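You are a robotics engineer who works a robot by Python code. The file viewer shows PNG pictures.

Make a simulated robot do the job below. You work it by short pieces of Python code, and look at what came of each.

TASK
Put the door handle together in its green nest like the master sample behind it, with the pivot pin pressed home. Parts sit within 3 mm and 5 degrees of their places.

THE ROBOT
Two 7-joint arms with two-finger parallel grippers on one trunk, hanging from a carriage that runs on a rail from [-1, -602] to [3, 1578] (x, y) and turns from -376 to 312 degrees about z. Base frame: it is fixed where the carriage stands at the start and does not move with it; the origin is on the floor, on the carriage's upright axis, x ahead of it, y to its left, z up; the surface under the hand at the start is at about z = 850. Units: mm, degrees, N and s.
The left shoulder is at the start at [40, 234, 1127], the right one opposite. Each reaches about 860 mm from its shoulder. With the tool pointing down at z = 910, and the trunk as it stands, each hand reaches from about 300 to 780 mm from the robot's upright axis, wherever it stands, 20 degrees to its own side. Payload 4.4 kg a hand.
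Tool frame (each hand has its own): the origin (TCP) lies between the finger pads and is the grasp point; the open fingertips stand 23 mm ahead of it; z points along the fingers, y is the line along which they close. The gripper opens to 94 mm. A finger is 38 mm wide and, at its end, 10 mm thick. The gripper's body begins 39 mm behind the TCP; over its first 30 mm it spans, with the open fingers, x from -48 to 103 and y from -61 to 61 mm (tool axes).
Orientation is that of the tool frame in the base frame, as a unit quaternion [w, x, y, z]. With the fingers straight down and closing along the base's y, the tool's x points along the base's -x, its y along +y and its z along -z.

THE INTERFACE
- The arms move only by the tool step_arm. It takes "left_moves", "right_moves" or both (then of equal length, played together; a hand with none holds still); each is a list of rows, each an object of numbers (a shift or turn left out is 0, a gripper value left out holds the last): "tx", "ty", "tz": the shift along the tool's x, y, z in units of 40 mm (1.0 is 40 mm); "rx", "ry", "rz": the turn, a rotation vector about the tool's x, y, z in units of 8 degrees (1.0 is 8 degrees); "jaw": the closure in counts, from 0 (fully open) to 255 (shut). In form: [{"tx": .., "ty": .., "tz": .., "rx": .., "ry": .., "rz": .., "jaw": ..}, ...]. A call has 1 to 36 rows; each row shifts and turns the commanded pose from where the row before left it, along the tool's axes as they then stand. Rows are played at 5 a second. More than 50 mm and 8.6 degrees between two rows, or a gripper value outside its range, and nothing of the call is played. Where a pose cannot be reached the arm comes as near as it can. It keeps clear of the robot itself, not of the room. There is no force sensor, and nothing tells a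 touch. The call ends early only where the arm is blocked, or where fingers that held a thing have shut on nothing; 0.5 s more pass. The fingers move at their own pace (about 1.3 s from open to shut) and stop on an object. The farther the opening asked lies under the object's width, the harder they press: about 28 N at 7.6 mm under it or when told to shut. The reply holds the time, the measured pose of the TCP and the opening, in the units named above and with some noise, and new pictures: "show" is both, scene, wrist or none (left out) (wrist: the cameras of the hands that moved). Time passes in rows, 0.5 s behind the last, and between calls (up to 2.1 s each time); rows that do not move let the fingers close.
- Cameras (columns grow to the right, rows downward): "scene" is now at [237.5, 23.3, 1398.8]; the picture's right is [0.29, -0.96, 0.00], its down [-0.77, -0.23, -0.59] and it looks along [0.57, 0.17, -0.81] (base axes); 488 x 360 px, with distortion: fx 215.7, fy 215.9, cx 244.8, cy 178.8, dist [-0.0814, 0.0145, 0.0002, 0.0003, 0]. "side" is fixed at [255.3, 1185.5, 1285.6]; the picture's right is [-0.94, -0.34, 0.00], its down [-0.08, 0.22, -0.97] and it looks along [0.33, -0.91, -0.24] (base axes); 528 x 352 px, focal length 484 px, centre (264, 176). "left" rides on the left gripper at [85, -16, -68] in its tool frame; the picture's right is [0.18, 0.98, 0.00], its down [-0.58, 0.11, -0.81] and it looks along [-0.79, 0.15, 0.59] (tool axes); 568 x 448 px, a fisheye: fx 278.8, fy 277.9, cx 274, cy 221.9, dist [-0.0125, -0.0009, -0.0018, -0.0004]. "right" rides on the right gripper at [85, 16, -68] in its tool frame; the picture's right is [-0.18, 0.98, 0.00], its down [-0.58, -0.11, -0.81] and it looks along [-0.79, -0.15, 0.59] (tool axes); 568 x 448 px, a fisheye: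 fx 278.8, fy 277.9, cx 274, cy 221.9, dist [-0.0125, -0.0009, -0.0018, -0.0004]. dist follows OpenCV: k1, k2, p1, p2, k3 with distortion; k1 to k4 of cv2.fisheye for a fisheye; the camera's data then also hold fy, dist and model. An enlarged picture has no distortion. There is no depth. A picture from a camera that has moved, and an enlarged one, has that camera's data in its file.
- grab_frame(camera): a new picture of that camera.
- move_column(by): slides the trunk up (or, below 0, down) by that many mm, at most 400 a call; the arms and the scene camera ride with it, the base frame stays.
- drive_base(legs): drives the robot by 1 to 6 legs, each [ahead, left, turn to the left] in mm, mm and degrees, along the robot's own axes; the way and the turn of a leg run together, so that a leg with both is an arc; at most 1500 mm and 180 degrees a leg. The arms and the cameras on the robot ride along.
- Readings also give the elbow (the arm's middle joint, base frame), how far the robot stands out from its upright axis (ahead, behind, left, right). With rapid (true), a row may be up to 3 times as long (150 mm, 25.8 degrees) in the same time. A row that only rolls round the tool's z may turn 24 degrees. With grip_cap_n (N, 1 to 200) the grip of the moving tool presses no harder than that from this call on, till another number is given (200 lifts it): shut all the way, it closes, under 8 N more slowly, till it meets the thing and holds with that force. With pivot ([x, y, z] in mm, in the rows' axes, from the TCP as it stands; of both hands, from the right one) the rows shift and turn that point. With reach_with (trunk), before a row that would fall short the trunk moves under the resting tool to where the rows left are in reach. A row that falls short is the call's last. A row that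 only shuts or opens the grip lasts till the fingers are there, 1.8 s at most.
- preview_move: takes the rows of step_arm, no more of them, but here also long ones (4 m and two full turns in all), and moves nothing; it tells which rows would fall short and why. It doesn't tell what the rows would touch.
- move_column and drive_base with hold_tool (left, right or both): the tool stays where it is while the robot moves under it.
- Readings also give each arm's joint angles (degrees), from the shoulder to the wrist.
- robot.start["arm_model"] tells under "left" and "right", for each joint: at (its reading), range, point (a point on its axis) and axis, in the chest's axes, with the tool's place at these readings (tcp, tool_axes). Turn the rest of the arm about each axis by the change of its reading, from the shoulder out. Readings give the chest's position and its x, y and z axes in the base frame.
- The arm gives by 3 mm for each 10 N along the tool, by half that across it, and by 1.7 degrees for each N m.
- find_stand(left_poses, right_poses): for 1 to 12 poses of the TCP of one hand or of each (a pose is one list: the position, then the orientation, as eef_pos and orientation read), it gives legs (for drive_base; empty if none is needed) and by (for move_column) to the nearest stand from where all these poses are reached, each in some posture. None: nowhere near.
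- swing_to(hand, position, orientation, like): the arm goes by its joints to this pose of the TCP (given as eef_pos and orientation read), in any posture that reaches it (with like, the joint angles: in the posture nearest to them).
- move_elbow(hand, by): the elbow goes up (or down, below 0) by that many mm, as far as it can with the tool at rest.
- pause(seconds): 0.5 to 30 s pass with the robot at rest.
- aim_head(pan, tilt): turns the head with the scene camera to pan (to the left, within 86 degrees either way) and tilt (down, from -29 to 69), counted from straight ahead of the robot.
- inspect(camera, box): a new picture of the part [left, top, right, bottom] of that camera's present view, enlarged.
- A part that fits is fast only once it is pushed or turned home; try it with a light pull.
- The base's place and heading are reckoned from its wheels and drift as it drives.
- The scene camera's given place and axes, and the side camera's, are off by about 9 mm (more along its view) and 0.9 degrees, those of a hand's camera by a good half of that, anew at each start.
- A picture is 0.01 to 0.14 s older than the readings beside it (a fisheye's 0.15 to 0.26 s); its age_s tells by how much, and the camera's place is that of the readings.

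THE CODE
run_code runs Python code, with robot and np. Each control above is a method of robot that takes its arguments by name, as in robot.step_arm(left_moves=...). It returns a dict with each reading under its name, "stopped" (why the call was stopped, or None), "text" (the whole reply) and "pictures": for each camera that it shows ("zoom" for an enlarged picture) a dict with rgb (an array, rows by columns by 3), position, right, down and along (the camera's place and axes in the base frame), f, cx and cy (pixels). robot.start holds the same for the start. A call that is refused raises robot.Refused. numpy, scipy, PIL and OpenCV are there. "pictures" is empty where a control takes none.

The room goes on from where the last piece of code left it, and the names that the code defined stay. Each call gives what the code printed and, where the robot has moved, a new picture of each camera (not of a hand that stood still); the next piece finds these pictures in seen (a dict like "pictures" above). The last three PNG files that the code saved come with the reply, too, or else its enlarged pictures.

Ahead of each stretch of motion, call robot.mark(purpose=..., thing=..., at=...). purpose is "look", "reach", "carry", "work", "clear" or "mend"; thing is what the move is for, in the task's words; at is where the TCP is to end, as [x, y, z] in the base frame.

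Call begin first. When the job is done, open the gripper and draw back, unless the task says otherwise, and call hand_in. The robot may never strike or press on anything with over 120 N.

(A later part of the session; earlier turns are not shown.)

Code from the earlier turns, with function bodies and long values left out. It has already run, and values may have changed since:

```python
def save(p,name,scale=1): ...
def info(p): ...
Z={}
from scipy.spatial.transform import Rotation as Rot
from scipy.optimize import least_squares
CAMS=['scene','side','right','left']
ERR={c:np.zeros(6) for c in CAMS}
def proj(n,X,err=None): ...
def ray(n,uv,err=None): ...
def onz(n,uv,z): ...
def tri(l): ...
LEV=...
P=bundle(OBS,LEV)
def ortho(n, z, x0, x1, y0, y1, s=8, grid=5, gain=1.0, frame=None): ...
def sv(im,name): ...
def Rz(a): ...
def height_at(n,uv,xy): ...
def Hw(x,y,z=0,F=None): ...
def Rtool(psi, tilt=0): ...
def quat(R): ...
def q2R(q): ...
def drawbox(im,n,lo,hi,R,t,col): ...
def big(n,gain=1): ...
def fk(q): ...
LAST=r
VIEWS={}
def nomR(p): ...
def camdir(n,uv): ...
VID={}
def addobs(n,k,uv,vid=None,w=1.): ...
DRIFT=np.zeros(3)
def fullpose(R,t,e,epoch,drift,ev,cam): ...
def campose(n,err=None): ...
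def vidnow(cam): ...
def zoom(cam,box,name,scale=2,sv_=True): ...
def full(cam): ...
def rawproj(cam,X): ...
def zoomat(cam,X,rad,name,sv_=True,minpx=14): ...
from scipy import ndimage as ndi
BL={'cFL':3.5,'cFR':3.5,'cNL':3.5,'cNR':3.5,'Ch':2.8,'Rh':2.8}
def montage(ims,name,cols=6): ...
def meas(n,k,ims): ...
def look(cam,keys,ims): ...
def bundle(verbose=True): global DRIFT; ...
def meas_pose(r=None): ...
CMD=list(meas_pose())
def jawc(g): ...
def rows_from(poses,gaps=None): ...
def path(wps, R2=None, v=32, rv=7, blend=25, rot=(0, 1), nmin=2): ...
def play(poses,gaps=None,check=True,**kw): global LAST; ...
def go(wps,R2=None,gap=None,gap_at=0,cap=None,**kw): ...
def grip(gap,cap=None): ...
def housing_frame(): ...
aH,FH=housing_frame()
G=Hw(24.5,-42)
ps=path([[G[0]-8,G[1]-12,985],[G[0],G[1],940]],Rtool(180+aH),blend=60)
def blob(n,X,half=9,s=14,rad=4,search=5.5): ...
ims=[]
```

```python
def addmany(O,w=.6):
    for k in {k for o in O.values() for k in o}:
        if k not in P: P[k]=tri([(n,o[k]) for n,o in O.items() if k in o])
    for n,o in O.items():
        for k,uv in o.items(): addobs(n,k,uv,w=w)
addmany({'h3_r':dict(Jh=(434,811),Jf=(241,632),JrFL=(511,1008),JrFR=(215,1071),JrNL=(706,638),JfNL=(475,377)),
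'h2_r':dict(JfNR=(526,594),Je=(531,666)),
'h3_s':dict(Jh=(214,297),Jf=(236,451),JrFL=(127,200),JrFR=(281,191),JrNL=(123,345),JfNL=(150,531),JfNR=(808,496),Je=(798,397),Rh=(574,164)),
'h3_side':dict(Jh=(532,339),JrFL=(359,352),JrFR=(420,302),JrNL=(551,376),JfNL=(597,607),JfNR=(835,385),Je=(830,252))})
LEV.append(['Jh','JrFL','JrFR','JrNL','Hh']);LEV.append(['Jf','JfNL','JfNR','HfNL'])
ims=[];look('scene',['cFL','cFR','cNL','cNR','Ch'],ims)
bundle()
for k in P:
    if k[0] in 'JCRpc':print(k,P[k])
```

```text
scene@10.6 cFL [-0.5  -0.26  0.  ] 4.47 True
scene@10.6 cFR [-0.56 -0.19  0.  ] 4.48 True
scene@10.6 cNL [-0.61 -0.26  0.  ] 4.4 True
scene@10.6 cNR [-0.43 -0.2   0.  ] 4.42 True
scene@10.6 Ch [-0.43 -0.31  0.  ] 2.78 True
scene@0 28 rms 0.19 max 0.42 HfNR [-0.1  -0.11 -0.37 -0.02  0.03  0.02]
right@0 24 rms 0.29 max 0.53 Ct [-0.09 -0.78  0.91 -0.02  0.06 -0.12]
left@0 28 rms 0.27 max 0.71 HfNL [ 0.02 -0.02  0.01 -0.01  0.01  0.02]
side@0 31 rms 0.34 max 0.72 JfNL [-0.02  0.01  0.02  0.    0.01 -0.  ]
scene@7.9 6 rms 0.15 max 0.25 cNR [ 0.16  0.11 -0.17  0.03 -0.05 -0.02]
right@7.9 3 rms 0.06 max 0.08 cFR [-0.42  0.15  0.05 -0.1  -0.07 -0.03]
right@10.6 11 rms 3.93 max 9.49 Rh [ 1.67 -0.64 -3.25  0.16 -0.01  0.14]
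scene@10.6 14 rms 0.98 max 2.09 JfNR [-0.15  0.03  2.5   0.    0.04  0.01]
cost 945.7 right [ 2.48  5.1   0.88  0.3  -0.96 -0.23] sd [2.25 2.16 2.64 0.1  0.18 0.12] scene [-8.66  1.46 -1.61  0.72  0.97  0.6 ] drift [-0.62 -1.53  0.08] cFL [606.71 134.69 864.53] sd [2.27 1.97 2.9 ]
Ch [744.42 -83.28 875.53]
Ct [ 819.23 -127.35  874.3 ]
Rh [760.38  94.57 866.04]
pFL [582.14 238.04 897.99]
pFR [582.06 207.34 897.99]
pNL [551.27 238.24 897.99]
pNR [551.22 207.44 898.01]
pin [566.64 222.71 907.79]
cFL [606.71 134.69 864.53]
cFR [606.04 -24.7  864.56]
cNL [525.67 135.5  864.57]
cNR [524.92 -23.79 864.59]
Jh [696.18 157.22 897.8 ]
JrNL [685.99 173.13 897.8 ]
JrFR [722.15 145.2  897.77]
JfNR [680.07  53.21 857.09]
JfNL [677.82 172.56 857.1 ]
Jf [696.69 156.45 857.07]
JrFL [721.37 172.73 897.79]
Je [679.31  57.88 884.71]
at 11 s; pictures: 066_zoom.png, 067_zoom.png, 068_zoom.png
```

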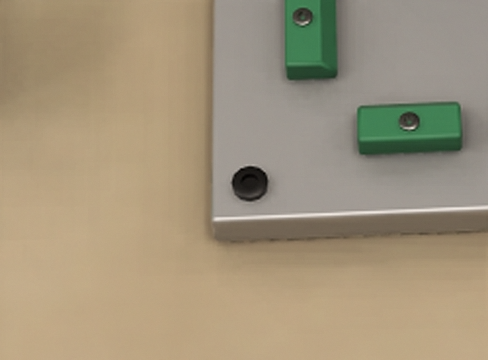

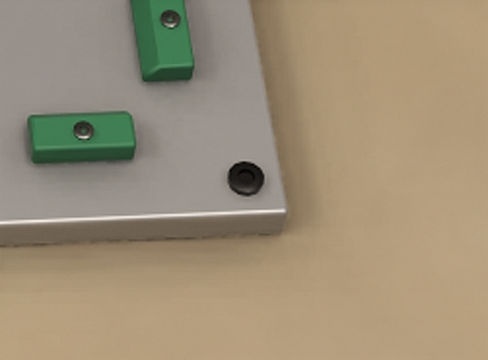

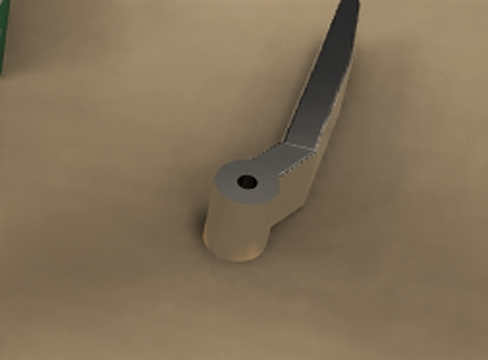

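```python
for n in Z:
    if VID[n] in('right@10.6','scene@10.6'): print(n,info(Z[n]))
print(robot.grab_frame(camera='right')['text'])
a=zoom('right',[405,35,505,155],'h4_r');b=zoom('scene',[208,136,260,170],'h4_s');zoom('right',[240,60,410,220],'h5_r')
```

```text
full_right@10.6 {'position': [615.8, 76.8, 1006.3], 'right': [0.2774, 0.9607, -0.0022], 'down': [0.5703, -0.1628, 0.8052], 'along': [0.7732, -0.2246, -0.5931], 'f': 278.8, 'cx': 274.0, 'cy': 221.9, 'fy': 277.9, 'dist': [-0.0125, -0.0009, -0.0018, -0.0004], 'model': 'fisheye', 'age_s': 0.205}
cFR_right@10.6 {'position': [615.8, 76.7, 1006.3], 'right': [0.2774, 0.9607, -0.0021], 'down': [0.5702, -0.1629, 0.8052], 'along': [0.7732, -0.2245, -0.5931], 'f': 1264.2, 'cx': 1609.9, 'cy': 1706.8, 'age_s': 0.194}
Ch_right@10.6 {'position': [615.8, 76.7, 1006.3], 'right': [0.2774, 0.9607, -0.0021], 'down': [0.5702, -0.1629, 0.8052], 'along': [0.7732, -0.2245, -0.5931], 'f': 2118.9, 'cx': 1448.0, 'cy': 360.2, 'age_s': 0.194}
Rh_right@10.6 {'position': [615.8, 76.7, 1006.3], 'right': [0.2774, 0.9607, -0.0021], 'down': [0.5702, -0.1629, 0.8052], 'along': [0.7732, -0.2245, -0.5931], 'f': 2118.9, 'cx': -431.5, 'cy': 686.4, 'age_s': 0.194}
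h2_r {'position': [615.8, 76.7, 1006.3], 'right': [0.2774, 0.9607, -0.0021], 'down': [0.5702, -0.1629, 0.8052], 'along': [0.7732, -0.2245, -0.5931], 'f': 398.1, 'cx': 289.2, 'cy': 526.3, 'age_s': 0.194}
h3_r {'position': [615.8, 76.7, 1006.3], 'right': [0.2774, 0.9607, -0.0021], 'down': [0.5702, -0.1629, 0.8052], 'along': [0.7732, -0.2245, -0.5931], 'f': 590.1, 'cx': -307.8, 'cy': 718.0, 'age_s': 0.194}
h3_s {'position': [203.6, 99.1, 1398.8], 'right': [-0.0393, -0.9992, 0.0001], 'down': [-0.8081, 0.0318, -0.5882], 'along': [0.5877, -0.0232, -0.8087], 'f': 2011.6, 'cx': 345.4, 'cy': 421.1, 'age_s': 0.05}
full_scene@10.6 {'position': [203.6, 99.1, 1398.8], 'right': [-0.0393, -0.9992, 0.0001], 'down': [-0.8081, 0.0318, -0.5882], 'along': [0.5877, -0.0232, -0.8087], 'f': 215.7, 'cx': 244.8, 'cy': 178.8, 'fy': 215.9, 'dist': [-0.0814, 0.0145, 0.0002, 0.0003, 0.0], 'model': 'radial', 'age_s': 0.05}
cFL_scene@10.6 {'position': [203.6, 99.1, 1398.8], 'right': [-0.0393, -0.9992, 0.0001], 'down': [-0.8081, 0.0318, -0.5882], 'along': [0.5877, -0.0232, -0.8087], 'f': 2770.7, 'cx': 473.1, 'cy': 190.3, 'age_s': 0.05}
cFR_scene@10.6 {'position': [203.6, 99.1, 1398.8], 'right': [-0.0393, -0.9992, 0.0001], 'down': [-0.8081, 0.0318, -0.5882], 'along': [0.5877, -0.0232, -0.8087], 'f': 2761.7, 'cx': -182.5, 'cy': 215.4, 'age_s': 0.05}
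cNL_scene@10.6 {'position': [203.6, 99.1, 1398.8], 'right': [-0.0393, -0.9992, 0.0001], 'down': [-0.8081, 0.0318, -0.5882], 'along': [0.5877, -0.0232, -0.8087], 'f': 2761.7, 'cx': 472.9, 'cy': -92.6, 'age_s': 0.05}
cNR_scene@10.6 {'position': [203.6, 99.1, 1398.8], 'right': [-0.0393, -0.9992, 0.0001], 'down': [-0.8081, 0.0318, -0.5882], 'along': [0.5877, -0.0232, -0.8087], 'f': 2752.7, 'cx': -233.0, 'cy': -66.6, 'age_s': 0.05}
Ch_scene@10.6 {'position': [203.6, 99.1, 1398.8], 'right': [-0.0393, -0.9992, 0.0001], 'down': [-0.8081, 0.0318, -0.5882], 'along': [0.5877, -0.0232, -0.8087], 'f': 2726.1, 'cx': -319.1, 'cy': 648.5, 'age_s': 0.05}
taken
at 11 s; pictures: h4_r.png, h4_s.png, h5_r.png
```

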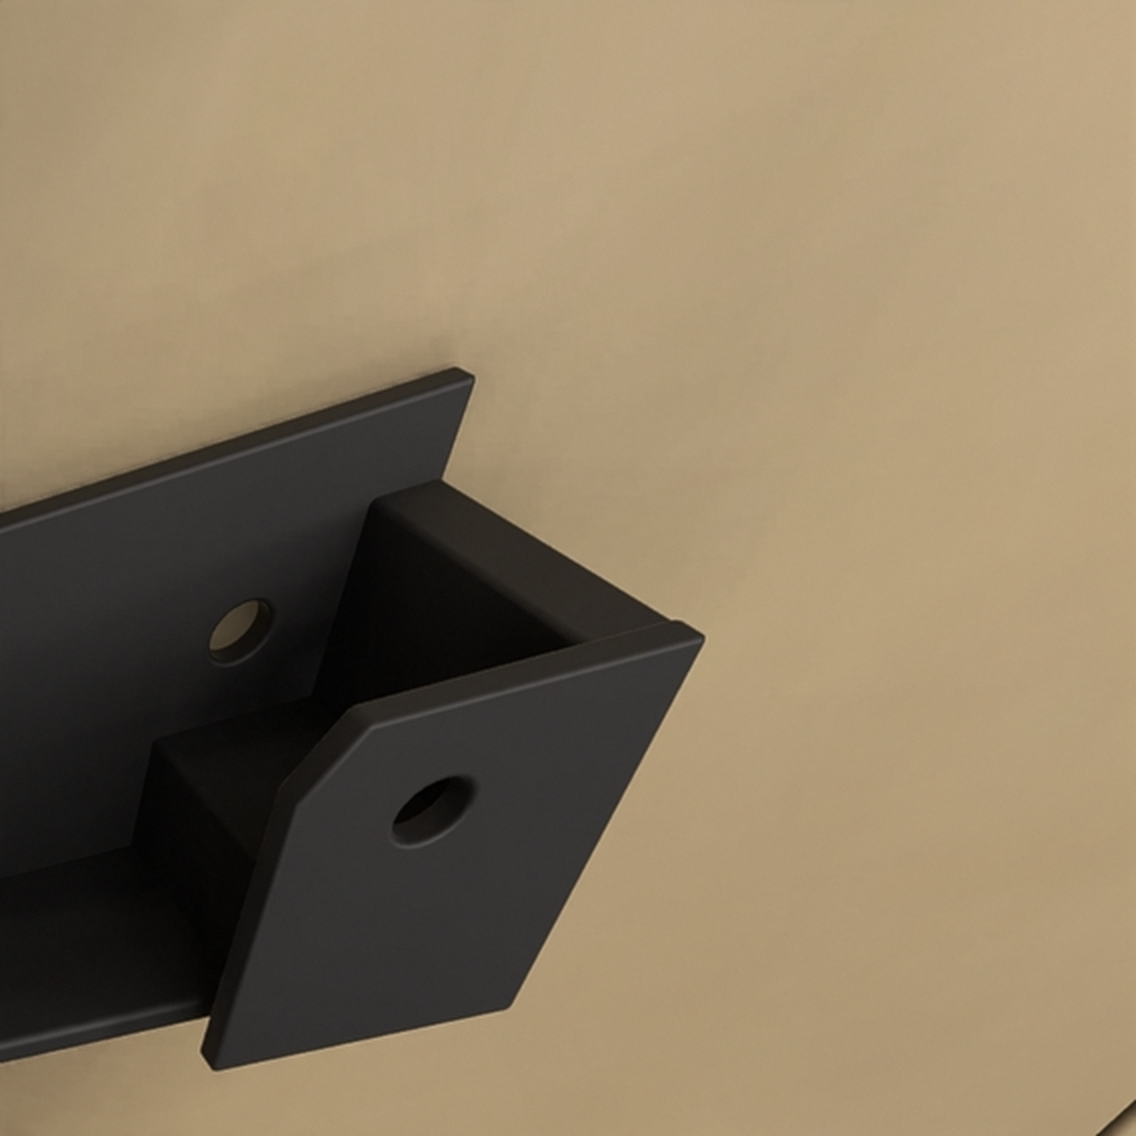

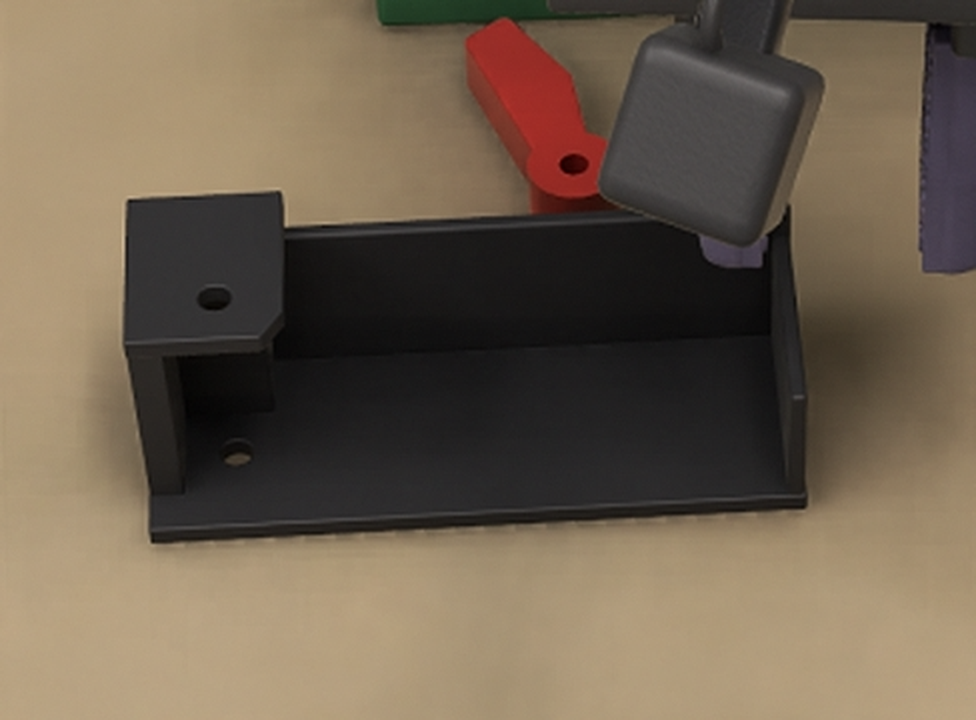

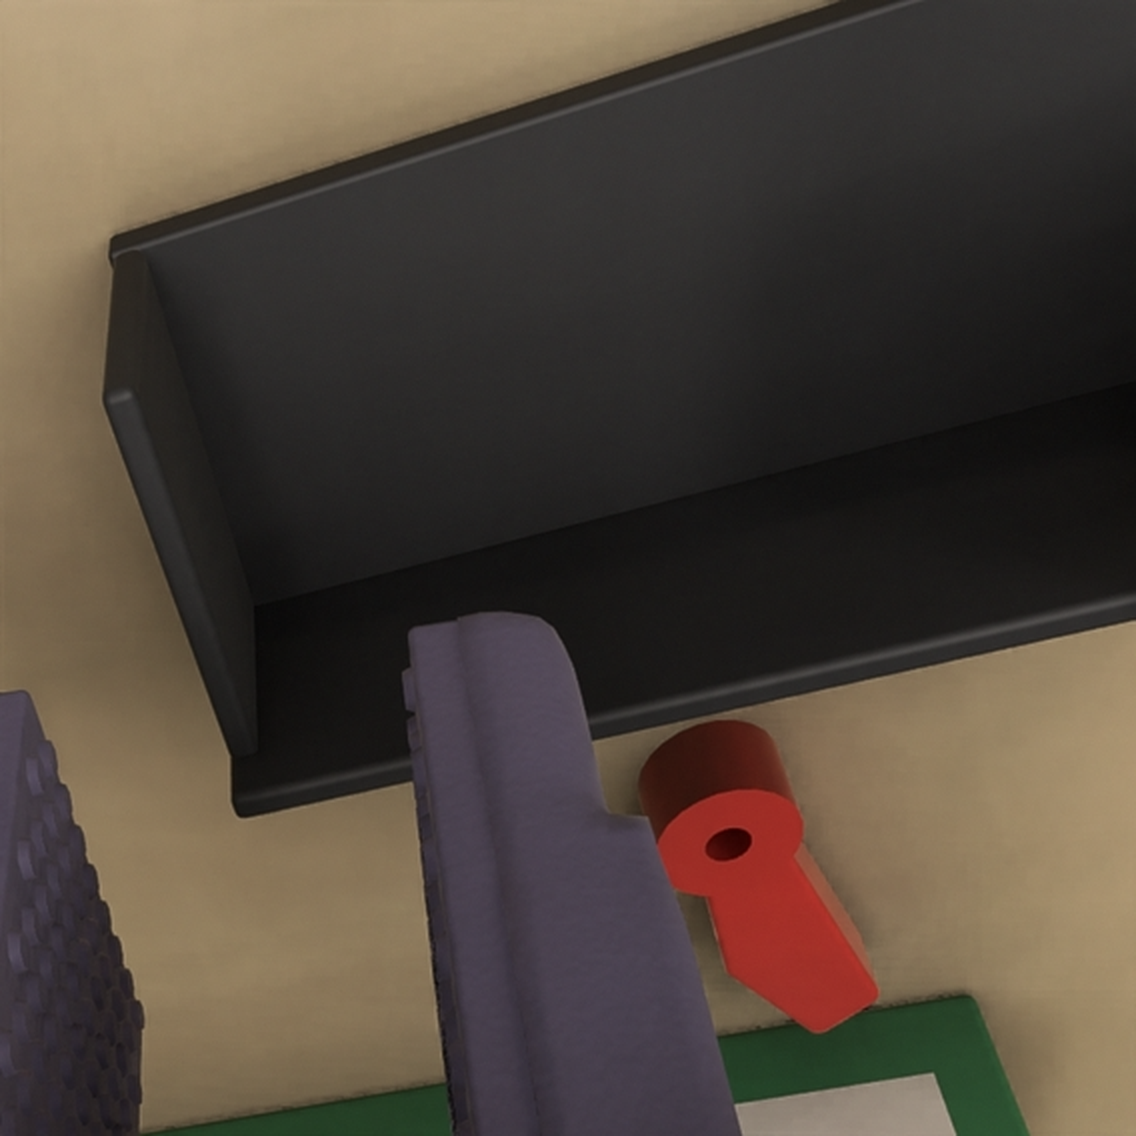

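```python
import scipy.optimize as so
def least_squares(f,x0,**kw):
    if kw.get('loss')=='soft_l1': return so.least_squares(f,x0,method='lm',xtol=1e-7,ftol=1e-6)
    return so.least_squares(f,x0,**kw)
bundle()
for k in P:
    if k[0] in 'JCRpc':print(k,P[k])
```

```text
scene@0 28 rms 0.33 max 0.80 Ch [ 0.02 -0.35 -1.08  0.05  0.18  0.05]
right@0 24 rms 0.49 max 1.10 Rh [ 0.16 -1.71  1.61 -0.4   0.06 -0.09]
left@0 28 rms 0.44 max 0.96 Hh [ 0.01 -0.01  0.01 -0.01  0.02  0.03]
side@0 31 rms 0.45 max 0.87 Je [ 0.01 -0.01  0.02  0.    0.01  0.  ]
scene@7.9 6 rms 0.57 max 1.16 Rh [ 0.44  0.23 -0.97 -0.02 -0.18 -0.15]
right@7.9 3 rms 0.16 max 0.19 cFR [ 0.34  0.43 -0.23 -0.18  0.3   0.09]
right@10.6 11 rms 2.40 max 4.02 Rh [-0.43  1.31 -1.38  0.59 -0.4  -0.01]
scene@10.6 14 rms 1.99 max 3.57 Rh [-0.49  0.14  2.06 -0.02  0.01  0.11]
cost 3832.6 right [ 9.51  3.72 -1.31  0.4  -1.09 -0.29] sd [1.49 1.81 2.21 0.07 0.08 0.08] scene [-8.71  9.45  8.91  1.49  0.58  0.57] drift [-1.38 -2.09  0.38] cFL [603.93 139.43 868.5 ] sd [1.81 1.42 2.23]
Ch [741.12 -73.64 878.79]
Ct [ 815.5  -116.96  877.63]
Rh [756.21 102.46 870.35]
pFL [579.33 240.98 900.99]
pFR [579.35 210.71 900.99]
pNL [548.75 240.88 900.99]
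pNR [548.82 210.51 901.01]
pin [563.99 225.64 910.64]
cFL [603.93 139.43 868.5 ]
cFR [603.57 -16.25 868.45]
cNL [524.04 139.67 868.54]
cNR [523.9  -15.95 868.49]
Jh [694.07 159.98 900.36]
JrNL [684.03 175.31 900.34]
JrFR [719.66 148.46 900.32]
JfNR [677.5   57.84 860.65]
JfNL [676.19 174.82 860.6 ]
Jf [694.4  159.69 860.58]
JrFL [719.03 175.22 900.32]
Je [677.27  60.33 887.15]
at 11 s; pictures: none, as the robot has not moved
```

```python
JO={}
for vid,v in VIEWS.items():
    for k in [k for k in v['obs'] if k[0]=='J']: JO[(vid,k)]=v['obs'].pop(k)
LEV=LEV[:-2]
bundle()
for (vid,k),(d,w) in sorted(JO.items(),key=lambda a:a[0][1]):
    v=VIEWS[vid];R,t=fullpose(v['R'],v['t'],ERR[v['cam']],v['epoch'],DRIFT,v['e'],v['cam']);d=R@d
    z=P['H'+k[1:]][2] if k!='Jf' else P['HfNL'][2]
    print(k,vid,t+d*(z-t[2])/d[2])
```

```text
scene@0 28 rms 0.17 max 0.41 HfNR [ 0.02  0.11  0.01  0.    0.07 -0.  ]
right@0 24 rms 0.17 max 0.42 HfNR [ 0.01 -0.06  0.12  0.05  0.02 -0.01]
left@0 28 rms 0.20 max 0.54 HrNL [ 0.05 -0.    0.01  0.01  0.01  0.02]
side@0 24 rms 0.16 max 0.41 HfNL [ 0.01 -0.    0.01  0.    0.01  0.  ]
scene@7.9 6 rms 0.07 max 0.09 Ch [ 0.   -0.01 -0.03  0.01 -0.03  0.01]
right@7.9 3 rms 0.09 max 0.11 Ch [ 0.14  0.31 -0.13 -0.09  0.01  0.06]
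right@10.6 3 rms 0.05 max 0.07 Rh [-0.17 -0.24  0.02  0.04 -0.04 -0.05]
scene@10.6 6 rms 0.08 max 0.16 Rh [-0.02 -0.1   0.01 -0.   -0.03 -0.  ]
cost 66.7 right [-3.87  1.49  5.59  0.   -0.04  0.12] sd [1.52 1.83 2.23 0.08 0.09 0.08] scene [-0.01 -0.64 -8.64  0.49  0.1   0.59] drift [-0.47 -0.11  0.04] cFL [608.61 137.05 861.04] sd [1.84 1.43 2.24]
Je side@0 [683.66  54.47 879.81]
Je right@10.6 [680.15  45.74 879.81]
Je scene@10.6 [685.62  59.42 879.81]
Jf right@10.6 [696.98 148.19 853.4 ]
Jf scene@10.6 [702.05 161.74 853.4 ]
JfNL side@0 [681.68 171.46 853.4 ]
JfNL right@10.6 [679.   163.85 853.4 ]
JfNL scene@10.6 [683.36 176.97 853.4 ]
JfNR side@0 [683.23  53.25 853.39]
JfNR right@10.6 [680.35  43.69 853.39]
JfNR scene@10.6 [685.49  57.17 853.39]
Jh side@0 [699.59 156.38 894.49]
Jh right@10.6 [696.76 148.04 894.49]
Jh scene@10.6 [701.31 161.66 894.49]
JrFL side@0 [724.79 172.53 894.47]
JrFL right@10.6 [722.44 164.02 894.47]
JrFL scene@10.6 [726.33 177.81 894.47]
JrFR side@0 [725.72 145.11 894.48]
JrFR right@10.6 [722.58 136.38 894.48]
JrFR scene@10.6 [727.13 150.19 894.48]
JrNL side@0 [689.14 172.54 894.46]
JrNL right@10.6 [686.93 163.68 894.46]
JrNL scene@10.6 [690.58 177.26 894.46]
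at 11 s; pictures: none, as the robot has not moved
```

```python
robot.mark(purpose='look',thing='door handle housing',at=[float(v) for v in CMD[0]])
LAST=robot.pause(seconds=1.0);print(LAST['time_s'],LAST['right_eef_pos'],LAST['right_orientation'])
zoom('right',[410,35,530,170],'h3_r');zoom('scene',[202,136,256,170],'h3_s');zoom('side',[195,200,270,250],'h3_side')
```

```text
11.7 [698.3, 52.1, 937.8] [-0.001, 0.048, 0.999, -0.002]
at 12 s; pictures: scene, side, h3_r.png, h3_s.png, h3_side.png
```

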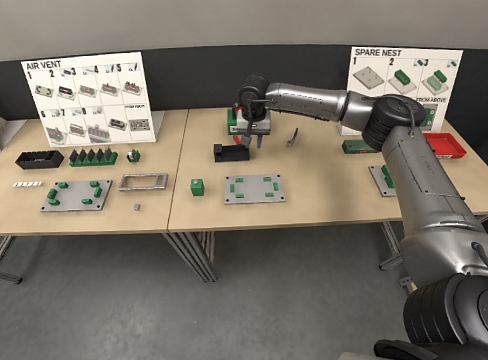

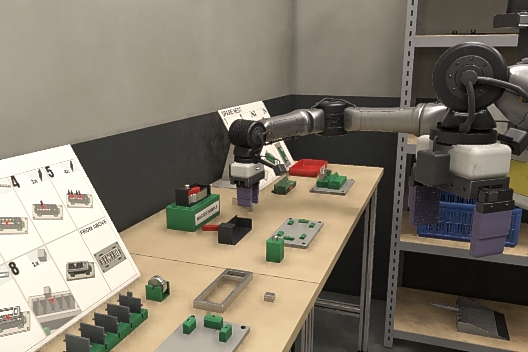

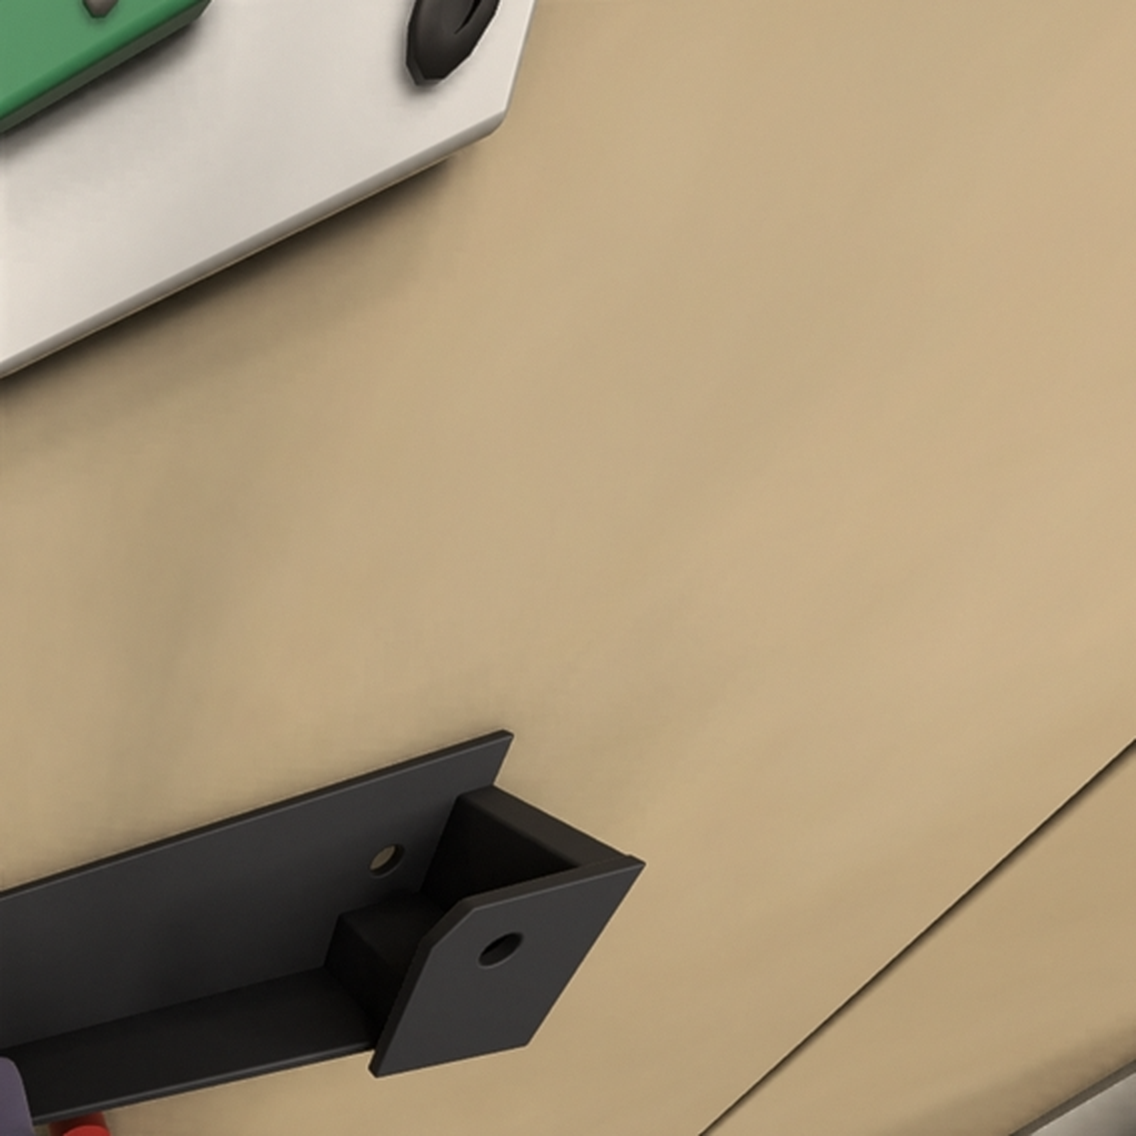

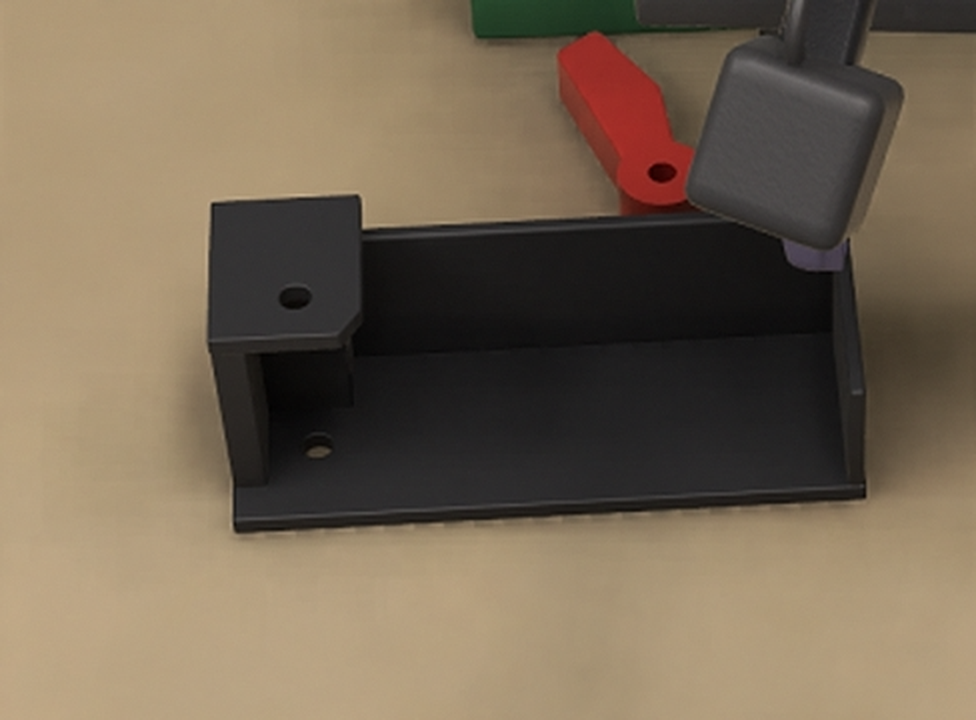

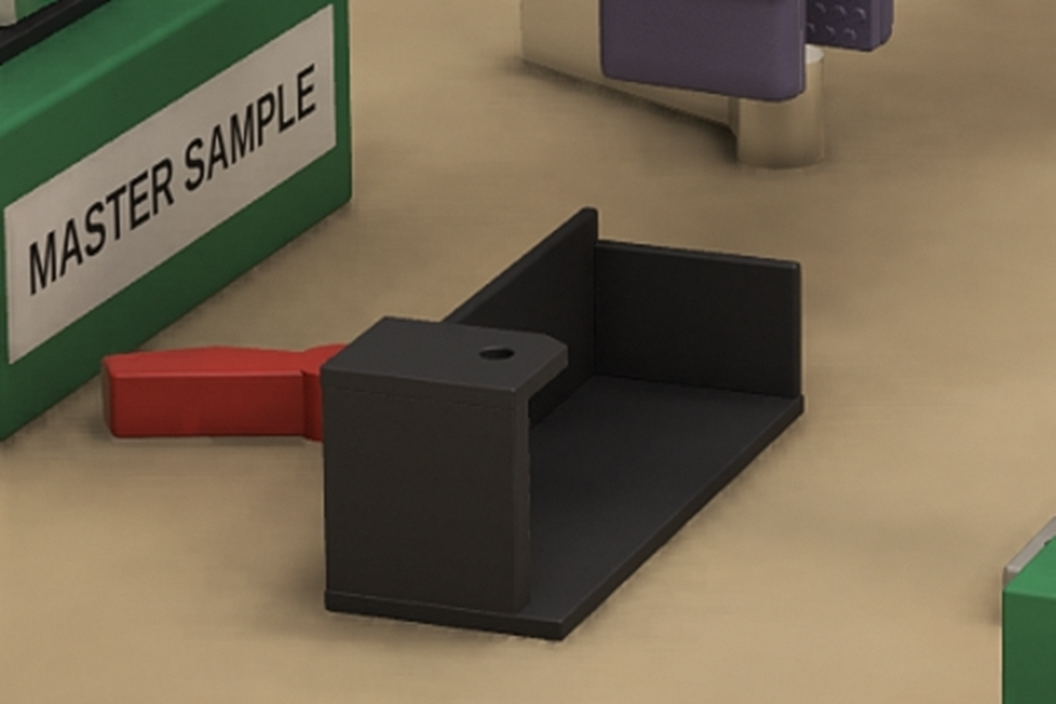

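```python
for k in [k for k in P if k[0]=='J']: del P[k]
O={'h3_r':dict(Jh=(500,950),Jf=(387,860),JrFL=(527,1045),JrFR=(377,1077),JrNL=(647,863),JfNL=(514,736)),
'h3_s':dict(Jh=(295,296),Jf=(318,445),JrFL=(211,204),JrFR=(360,195),JrNL=(207,343),JfNL=(233,522),JfNR=(867,486),Je=(857,391),Rh=(662,172)),
'h3_side':dict(Jh=(497,354),JrFL=(321,367),JrFR=(384,316),JrNL=(515,391),JfNL=(562,623),JfNR=(804,398),Je=(798,264))}
for n,o in O.items(): print(n,onz(n,o['Jh'],P['Hh'][2]))
addmany(O)
LEV.append(['Jh','JrFL','JrFR','JrNL','Hh']);LEV.append(['Jf','JfNL','JfNR','HfNL'])
ims=[];look('scene',['cFL','cFR','cNL','cNR','Ch'],ims);look('right',BL,ims);montage(ims,'o1.png')
bundle()
for k in P:
    if k[0] in 'JCRpc':print(k,P[k])
```

```text
h3_r [703.33 166.7  894.49]
h3_s [702.49 165.01 894.49]
h3_side [702.16 165.51 894.49]
scene@11.7 cFL [-0.13 -0.4   0.  ] 4.51 True
scene@11.7 cFR [-0.25 -0.3   0.  ] 4.52 True
scene@11.7 cNL [-0.2  -0.35  0.  ] 4.44 True
scene@11.7 cNR [-0.12 -0.3   0.  ] 4.45 True
scene@11.7 Ch [-0.06 -0.41  0.  ] 2.81 True
right@11.7 cFR [0.46 0.45 0.  ] 4.56 True
right@11.7 Ch [0.64 0.36 0.  ] 2.81 True
right@11.7 Rh [0.92 0.7  0.  ] 2.81 True
scene@0 28 rms 0.17 max 0.41 HrNL [ 0.03  0.17  0.05  0.    0.07 -0.  ]
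right@0 24 rms 0.19 max 0.47 HfNR [0.03 0.06 0.06 0.08 0.03 0.01]
left@0 28 rms 0.21 max 0.55 HrNL [0.05 0.   0.01 0.01 0.01 0.02]
side@0 31 rms 0.18 max 0.44 JfNR [0.01 0.   0.01 0.   0.01 0.  ]
scene@7.9 6 rms 0.07 max 0.12 Rh [-0.01  0.03 -0.02  0.01 -0.02  0.02]
right@7.9 3 rms 0.10 max 0.12 cFR [ 0.21  0.33 -0.11 -0.09  0.01  0.08]
right@10.6 3 rms 0.03 max 0.05 Rh [-0.   -0.12 -0.    0.01 -0.   -0.03]
scene@10.6 6 rms 0.06 max 0.10 Rh [-0.03 -0.06  0.01 -0.   -0.02  0.  ]
right@11.7 9 rms 0.17 max 0.31 JfNL [-0.27 -0.26  0.06 -0.   -0.04 -0.06]
scene@11.7 14 rms 0.18 max 0.31 Jf [ 0.   -0.14 -0.04 -0.01 -0.02 -0.01]
cost 93.4 right [-4.18  1.18  5.68 -0.05 -0.01  0.13] sd [1.47 1.8  2.19 0.07 0.08 0.07] scene [ 0.07 -1.35 -9.4   0.44  0.07  0.6 ] drift [-0.35 -0.01  0.03] cFL [608.88 137.28 860.84] sd [1.79 1.4  2.22]
Ch [747.36 -82.5  872.34]
Ct [ 822.54 -126.24  871.31]
Rh [763.71  97.44 863.28]
pFL [583.71 242.   895.4 ]
pFR [583.7  210.83 895.38]
pNL [552.57 242.14 895.4 ]
pNR [552.58 210.85 895.4 ]
pin [568.17 226.37 905.28]
cFL [608.88 137.28 860.84]
cFR [608.4  -24.77 860.82]
cNL [526.75 137.5  860.79]
cNR [526.36 -24.49 860.82]
Jh [702.69 165.68 894.35]
JrNL [692.36 181.38 894.32]
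JrFR [728.62 154.42 894.34]
JfNR [686.92  61.17 853.37]
JfNL [684.7  181.2  853.41]
Jf [702.95 165.75 853.41]
JrFL [727.93 181.98 894.33]
Je [687.07  63.32 879.91]
at 12 s; pictures: o1.png
```

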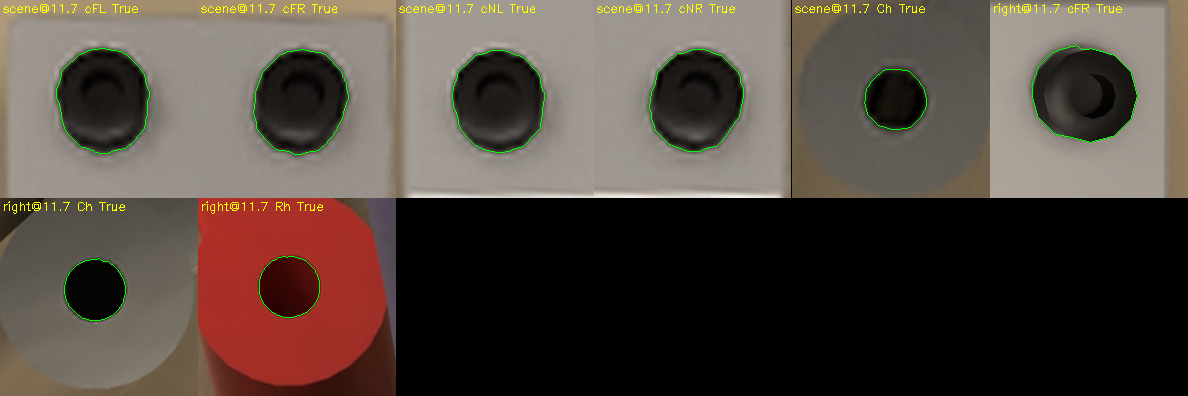

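```python
aH=1.15;FH=(Rz(aH),np.array([702.8,165.7,0]));G=Hw(24.6,-43);print(G)
robot.mark(purpose='reach',thing='door handle housing',at=[float(G[0]),float(G[1]),885])
go([[G[0]-1,G[1]-3,934],[G[0],G[1],922]],Rtool(90+aH),rv=8.2,blend=15)
ims=[];look('right',BL,ims);montage(ims,'o1.png')
zoomat('right',Hw(5,0,880),25,'h6_r');zoomat('right',Hw(0,-100,865),25,'h7_r')
```

```text
[728.26 123.2    0.  ]
t 14.7 rows 13 stopped None pos [729.7 123.3 921.4] err [ 1.44  0.1  -0.6 ] roterr [ 0.   -0.16  0.15] gap 25.9 q [85.0, 44.3, -88.6, 68.1, -92.8, 86.6, -27.7] chest [0.8, 0.4, 1127.2]
right@14.7 cFL [-2.52 -0.58  0.  ] 4.76 True
right@14.7 cFR [-2.54  0.08  0.  ] 2.89 False
right@14.7 cNL [-1.59 -0.39  0.  ] 5.01 True
right@14.7 cNR [-3.1   0.65  0.  ] 5.29 True
right@14.7 Ch [6.78 0.49 0.  ] 2.71 True
right@14.7 Rh [-4.56 -0.37  0.  ] 2.96 True
at 15 s; pictures: scene, right, side, o1.png, h6_r.png, h7_r.png
```

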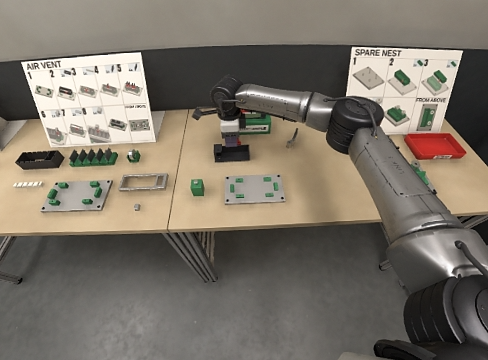

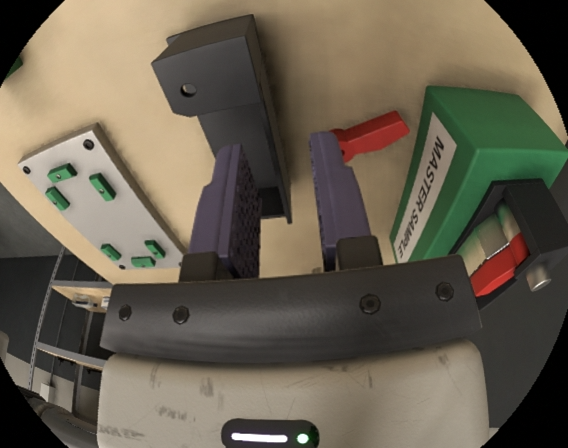

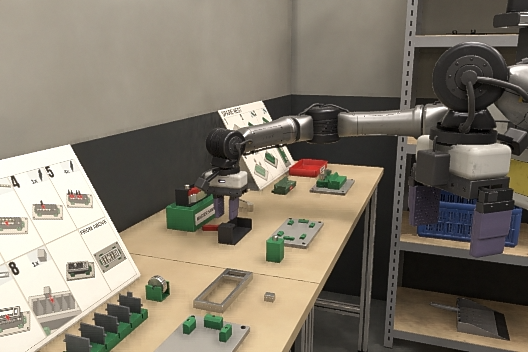

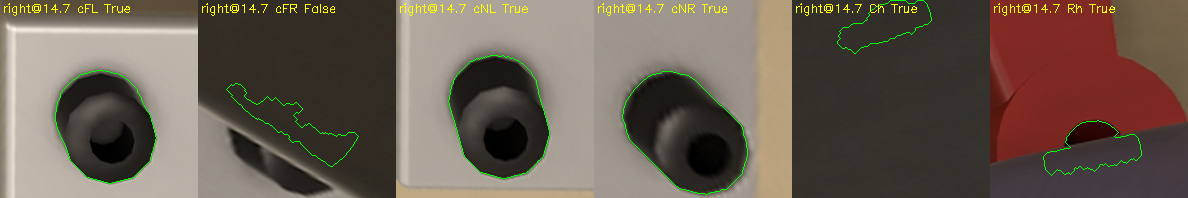

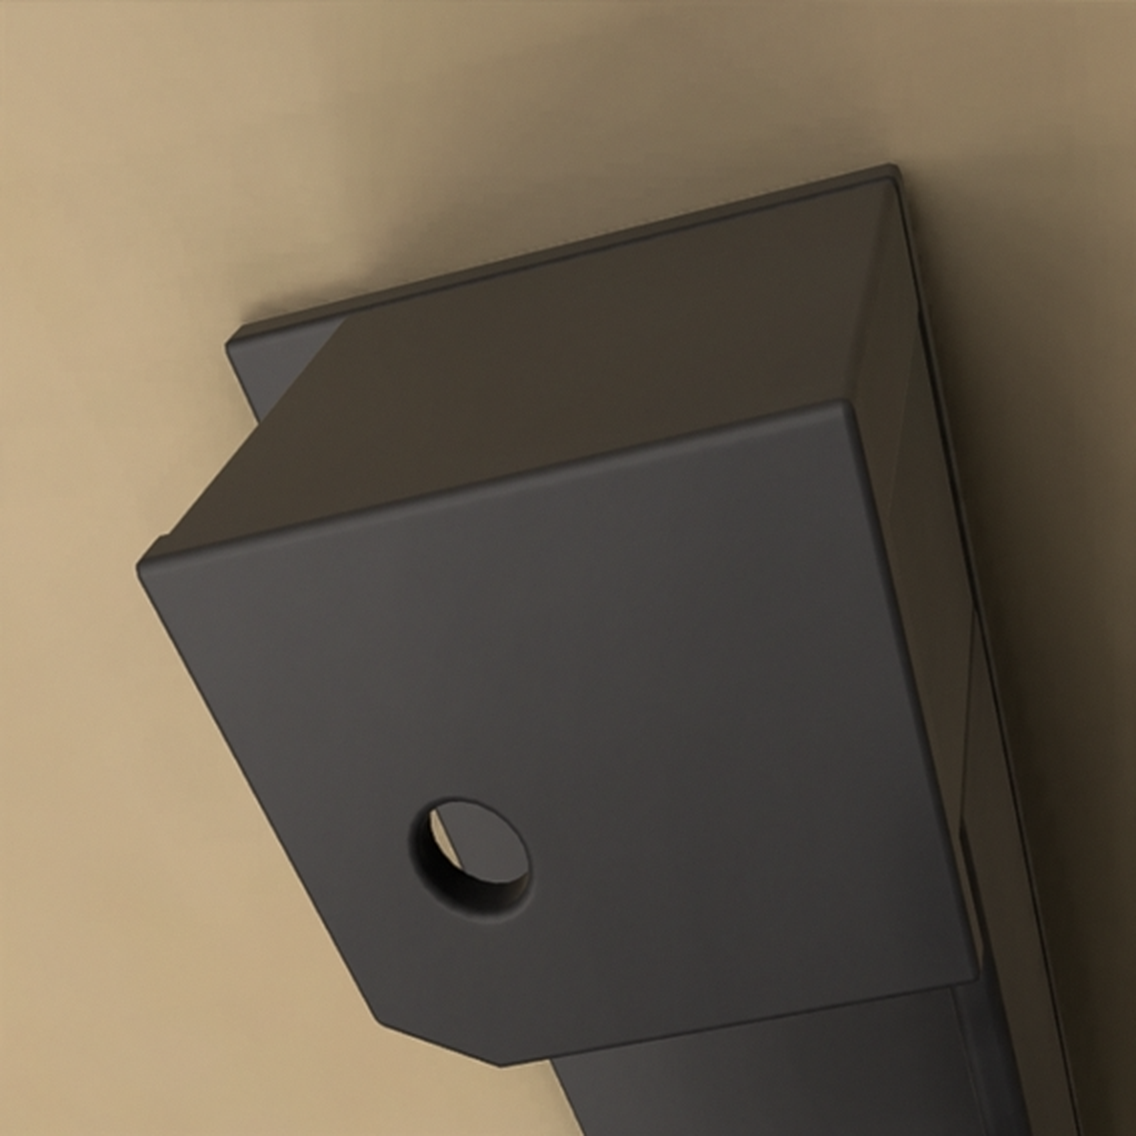

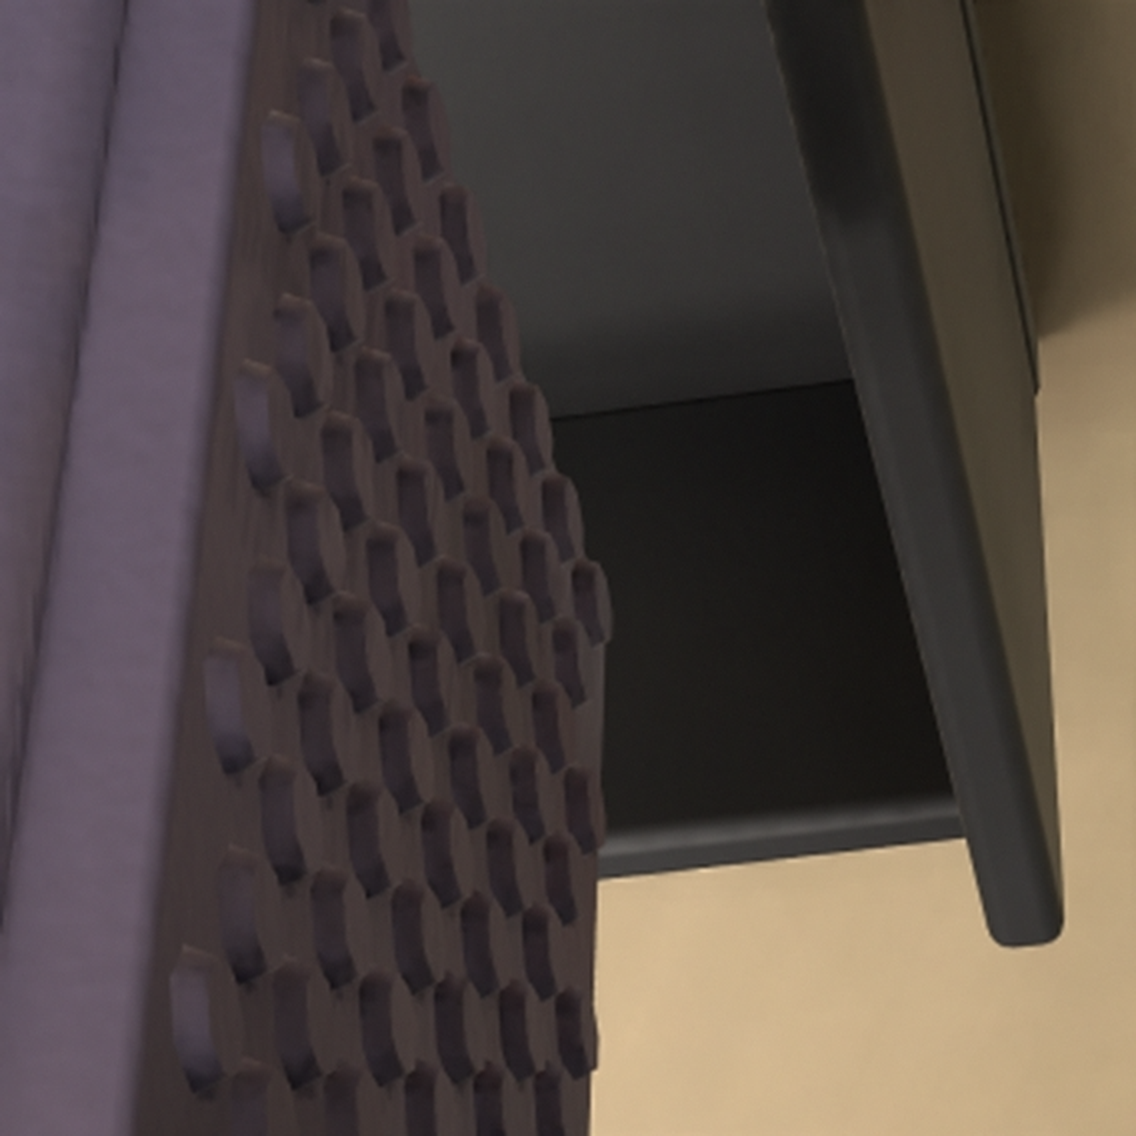

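```python
for k in('Ch','Rh'): del VIEWS['right@14.7']['obs'][k]
addmany({'h6_r':dict(Jh=(471,858),JrFL=(848,403),JrFR=(979,981),JrNL=(137,566),JfNL=(227,345))})
ims=[];look('scene',['cFL','cFR','cNL','cNR','Ch'],ims)
bundle()
for k in P:
    if k[0] in 'JCRc' or k=='pin':print(k,P[k])
print(onz('h7_r',(1026,945),P['Jh'][2]-8.6))
zoom('right',[455,170,568,310],'m_r')
```

```text
scene@14.7 cFL [-0.01 -0.22  0.  ] 4.51 True
scene@14.7 cFR [-0.11 -0.16  0.  ] 4.53 True
scene@14.7 cNL [-0.06 -0.19  0.  ] 4.44 True
scene@14.7 cNR [-0.02 -0.19  0.  ] 4.46 True
scene@14.7 Ch [ 0.07 -0.25  0.  ] 2.82 True
scene@0 28 rms 0.16 max 0.42 HrNL [-0.02  0.12  0.12  0.01  0.04 -0.01]
right@0 24 rms 0.19 max 0.46 HfNR [-0.05 -0.    0.07  0.06  0.02  0.03]
left@0 28 rms 0.21 max 0.54 HrNL [ 0.06 -0.01  0.01  0.01  0.01  0.02]
side@0 31 rms 0.18 max 0.45 JfNR [ 0.01 -0.    0.    0.    0.01  0.  ]
scene@7.9 6 rms 0.06 max 0.11 Rh [ 0.01  0.05 -0.05  0.01 -0.01  0.02]
right@7.9 3 rms 0.10 max 0.14 cFR [ 0.3   0.36 -0.09 -0.1   0.01  0.12]
right@10.6 3 rms 0.06 max 0.07 cFR [-0.04 -0.33  0.15  0.02 -0.04  0.01]
scene@10.6 6 rms 0.06 max 0.12 Rh [-0.01 -0.04 -0.02 -0.   -0.01  0.  ]
right@11.7 9 rms 0.17 max 0.36 JfNL [-0.29 -0.52  0.24  0.   -0.08 -0.03]
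scene@11.7 14 rms 0.19 max 0.33 JrNL [ 0.02 -0.11 -0.05 -0.01 -0.01 -0.  ]
right@14.7 8 rms 0.15 max 0.27 JrNL [ 0.05  0.49 -0.38  0.02  0.08 -0.13]
scene@14.7 5 rms 0.04 max 0.07 cFR [ 0.01 -0.02 -0.   -0.   -0.    0.01]
cost 112.4 right [-3.5   0.49  2.63  0.03 -0.03  0.07] sd [0.37 1.71 1.3  0.05 0.07 0.06] scene [ -1.64   0.14 -11.79   0.41   0.1    0.62] drift [-0.18  0.68  0.  ] cFL [606.12 138.6  861.62] sd [0.38 0.38 2.12]
Ch [744.52 -81.32 873.09]
Ct [ 819.66 -125.12  872.05]
Rh [760.9   98.66 864.  ]
pin [565.45 227.73 906.09]
cFL [606.12 138.6  861.62]
cFR [605.51 -23.49 861.64]
cNL [523.97 138.87 861.6 ]
cNR [523.45 -23.12 861.67]
Jh [699.91 166.99 895.11]
JrNL [689.74 182.6  895.06]
JrFR [725.8  155.69 895.1 ]
JfNR [684.09  62.43 854.17]
JfNL [681.9  182.39 854.22]
Jf [700.15 166.99 854.2 ]
JrFL [725.2  183.19 895.08]
Je [684.26  64.57 880.68]
[725.47  64.61 886.51]
at 15 s; pictures: m_r.png
```

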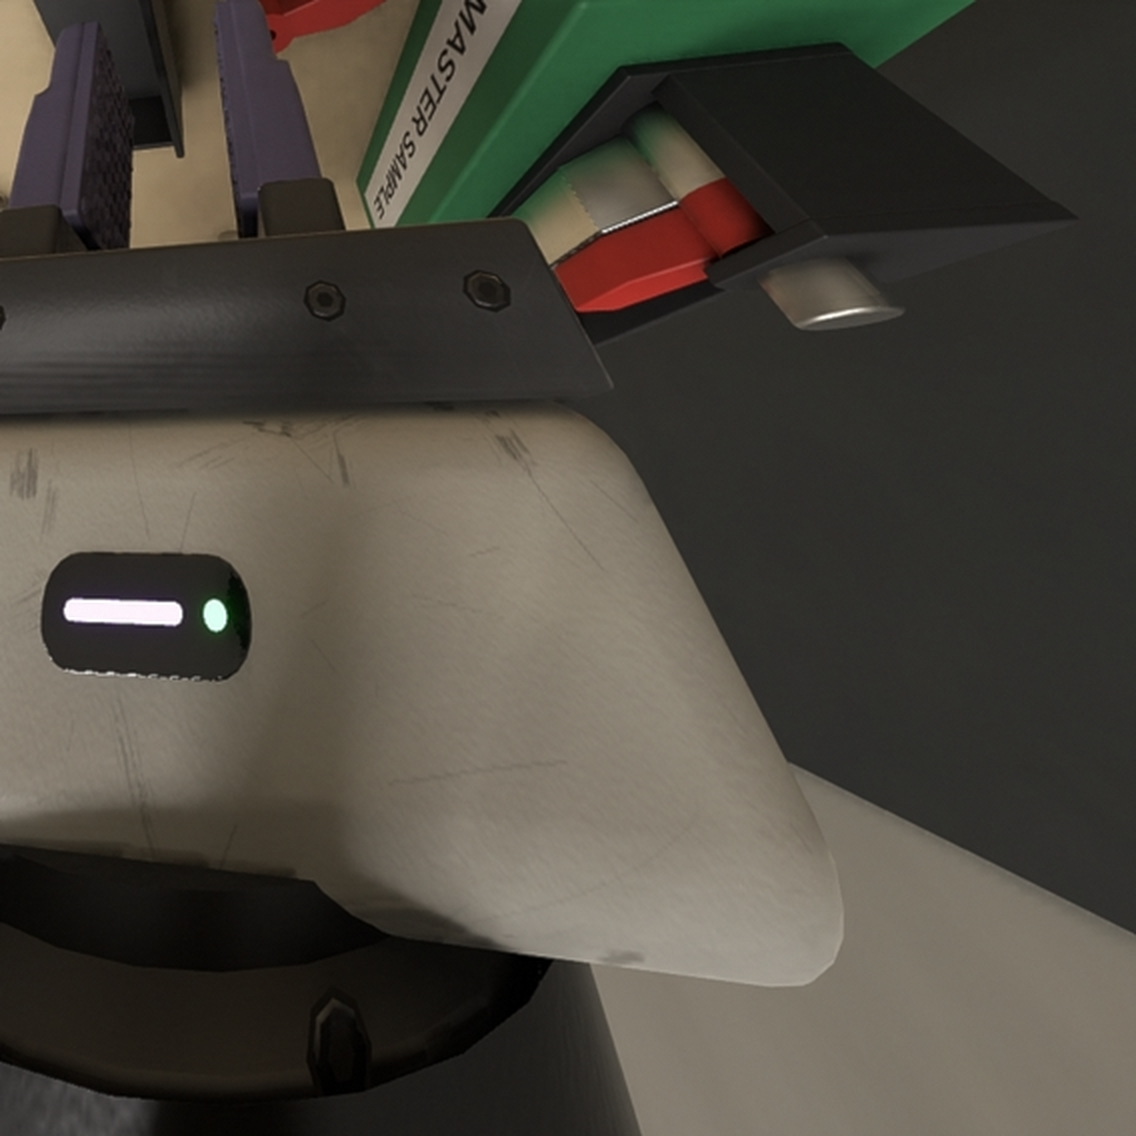

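```python
aH=1.1;FH=(Rz(aH),np.array([700.0,167.0,0]));G=Hw(24.3,-43);print(G)
robot.mark(purpose='reach',thing='door handle housing',at=[float(G[0]),float(G[1]),886])
go([[G[0]-1.1,G[1],886]],Rtool(90+aH),gap=20,v=14)
zoomat('side',CMD[0]+[0,0,-5],45,'s1');zoomat('scene',CMD[0]+[-10,0,-5],45,'s2');T1=meas_pose()
grip(0)
zoomat('right',Hw(5,0,894),18,'h8_r');T2=meas_pose()
for n in('s1','s2'):
    im=big(n);drawbox(im,n,[-19,10,-39],[19,20,23],T1[1],T1[0],(0,255,0));drawbox(im,n,[-19,-20,-39],[19,-10,23],T1[1],T1[0],(0,255,0));sv(im,n+'.png')
```

```text
[725.12 124.47   0.  ]
t 15.9 rows 4 stopped None pos [724.6 123.1 885. ] err [ 0.58 -1.37 -1.  ] roterr [-0.16 -0.16  0.2 ] gap 19.8 q [81.8, 43.9, -89.1, 67.9, -93.9, 83.3, -27.4] chest [0.8, 0.2, 1127.2]
t 16.9 rows 1 stopped None pos [724.8 123.2 885. ] err [ 0.78 -1.27 -1.  ] roterr [-0.16 -0.16  0.2 ] gap 2.5 q [81.8, 43.9, -89.1, 67.8, -93.9, 83.3, -27.4] chest [0.8, 0.2, 1127.2]
at 17 s; pictures: scene, right, side, h8_r.png, s1.png, s2.png
```

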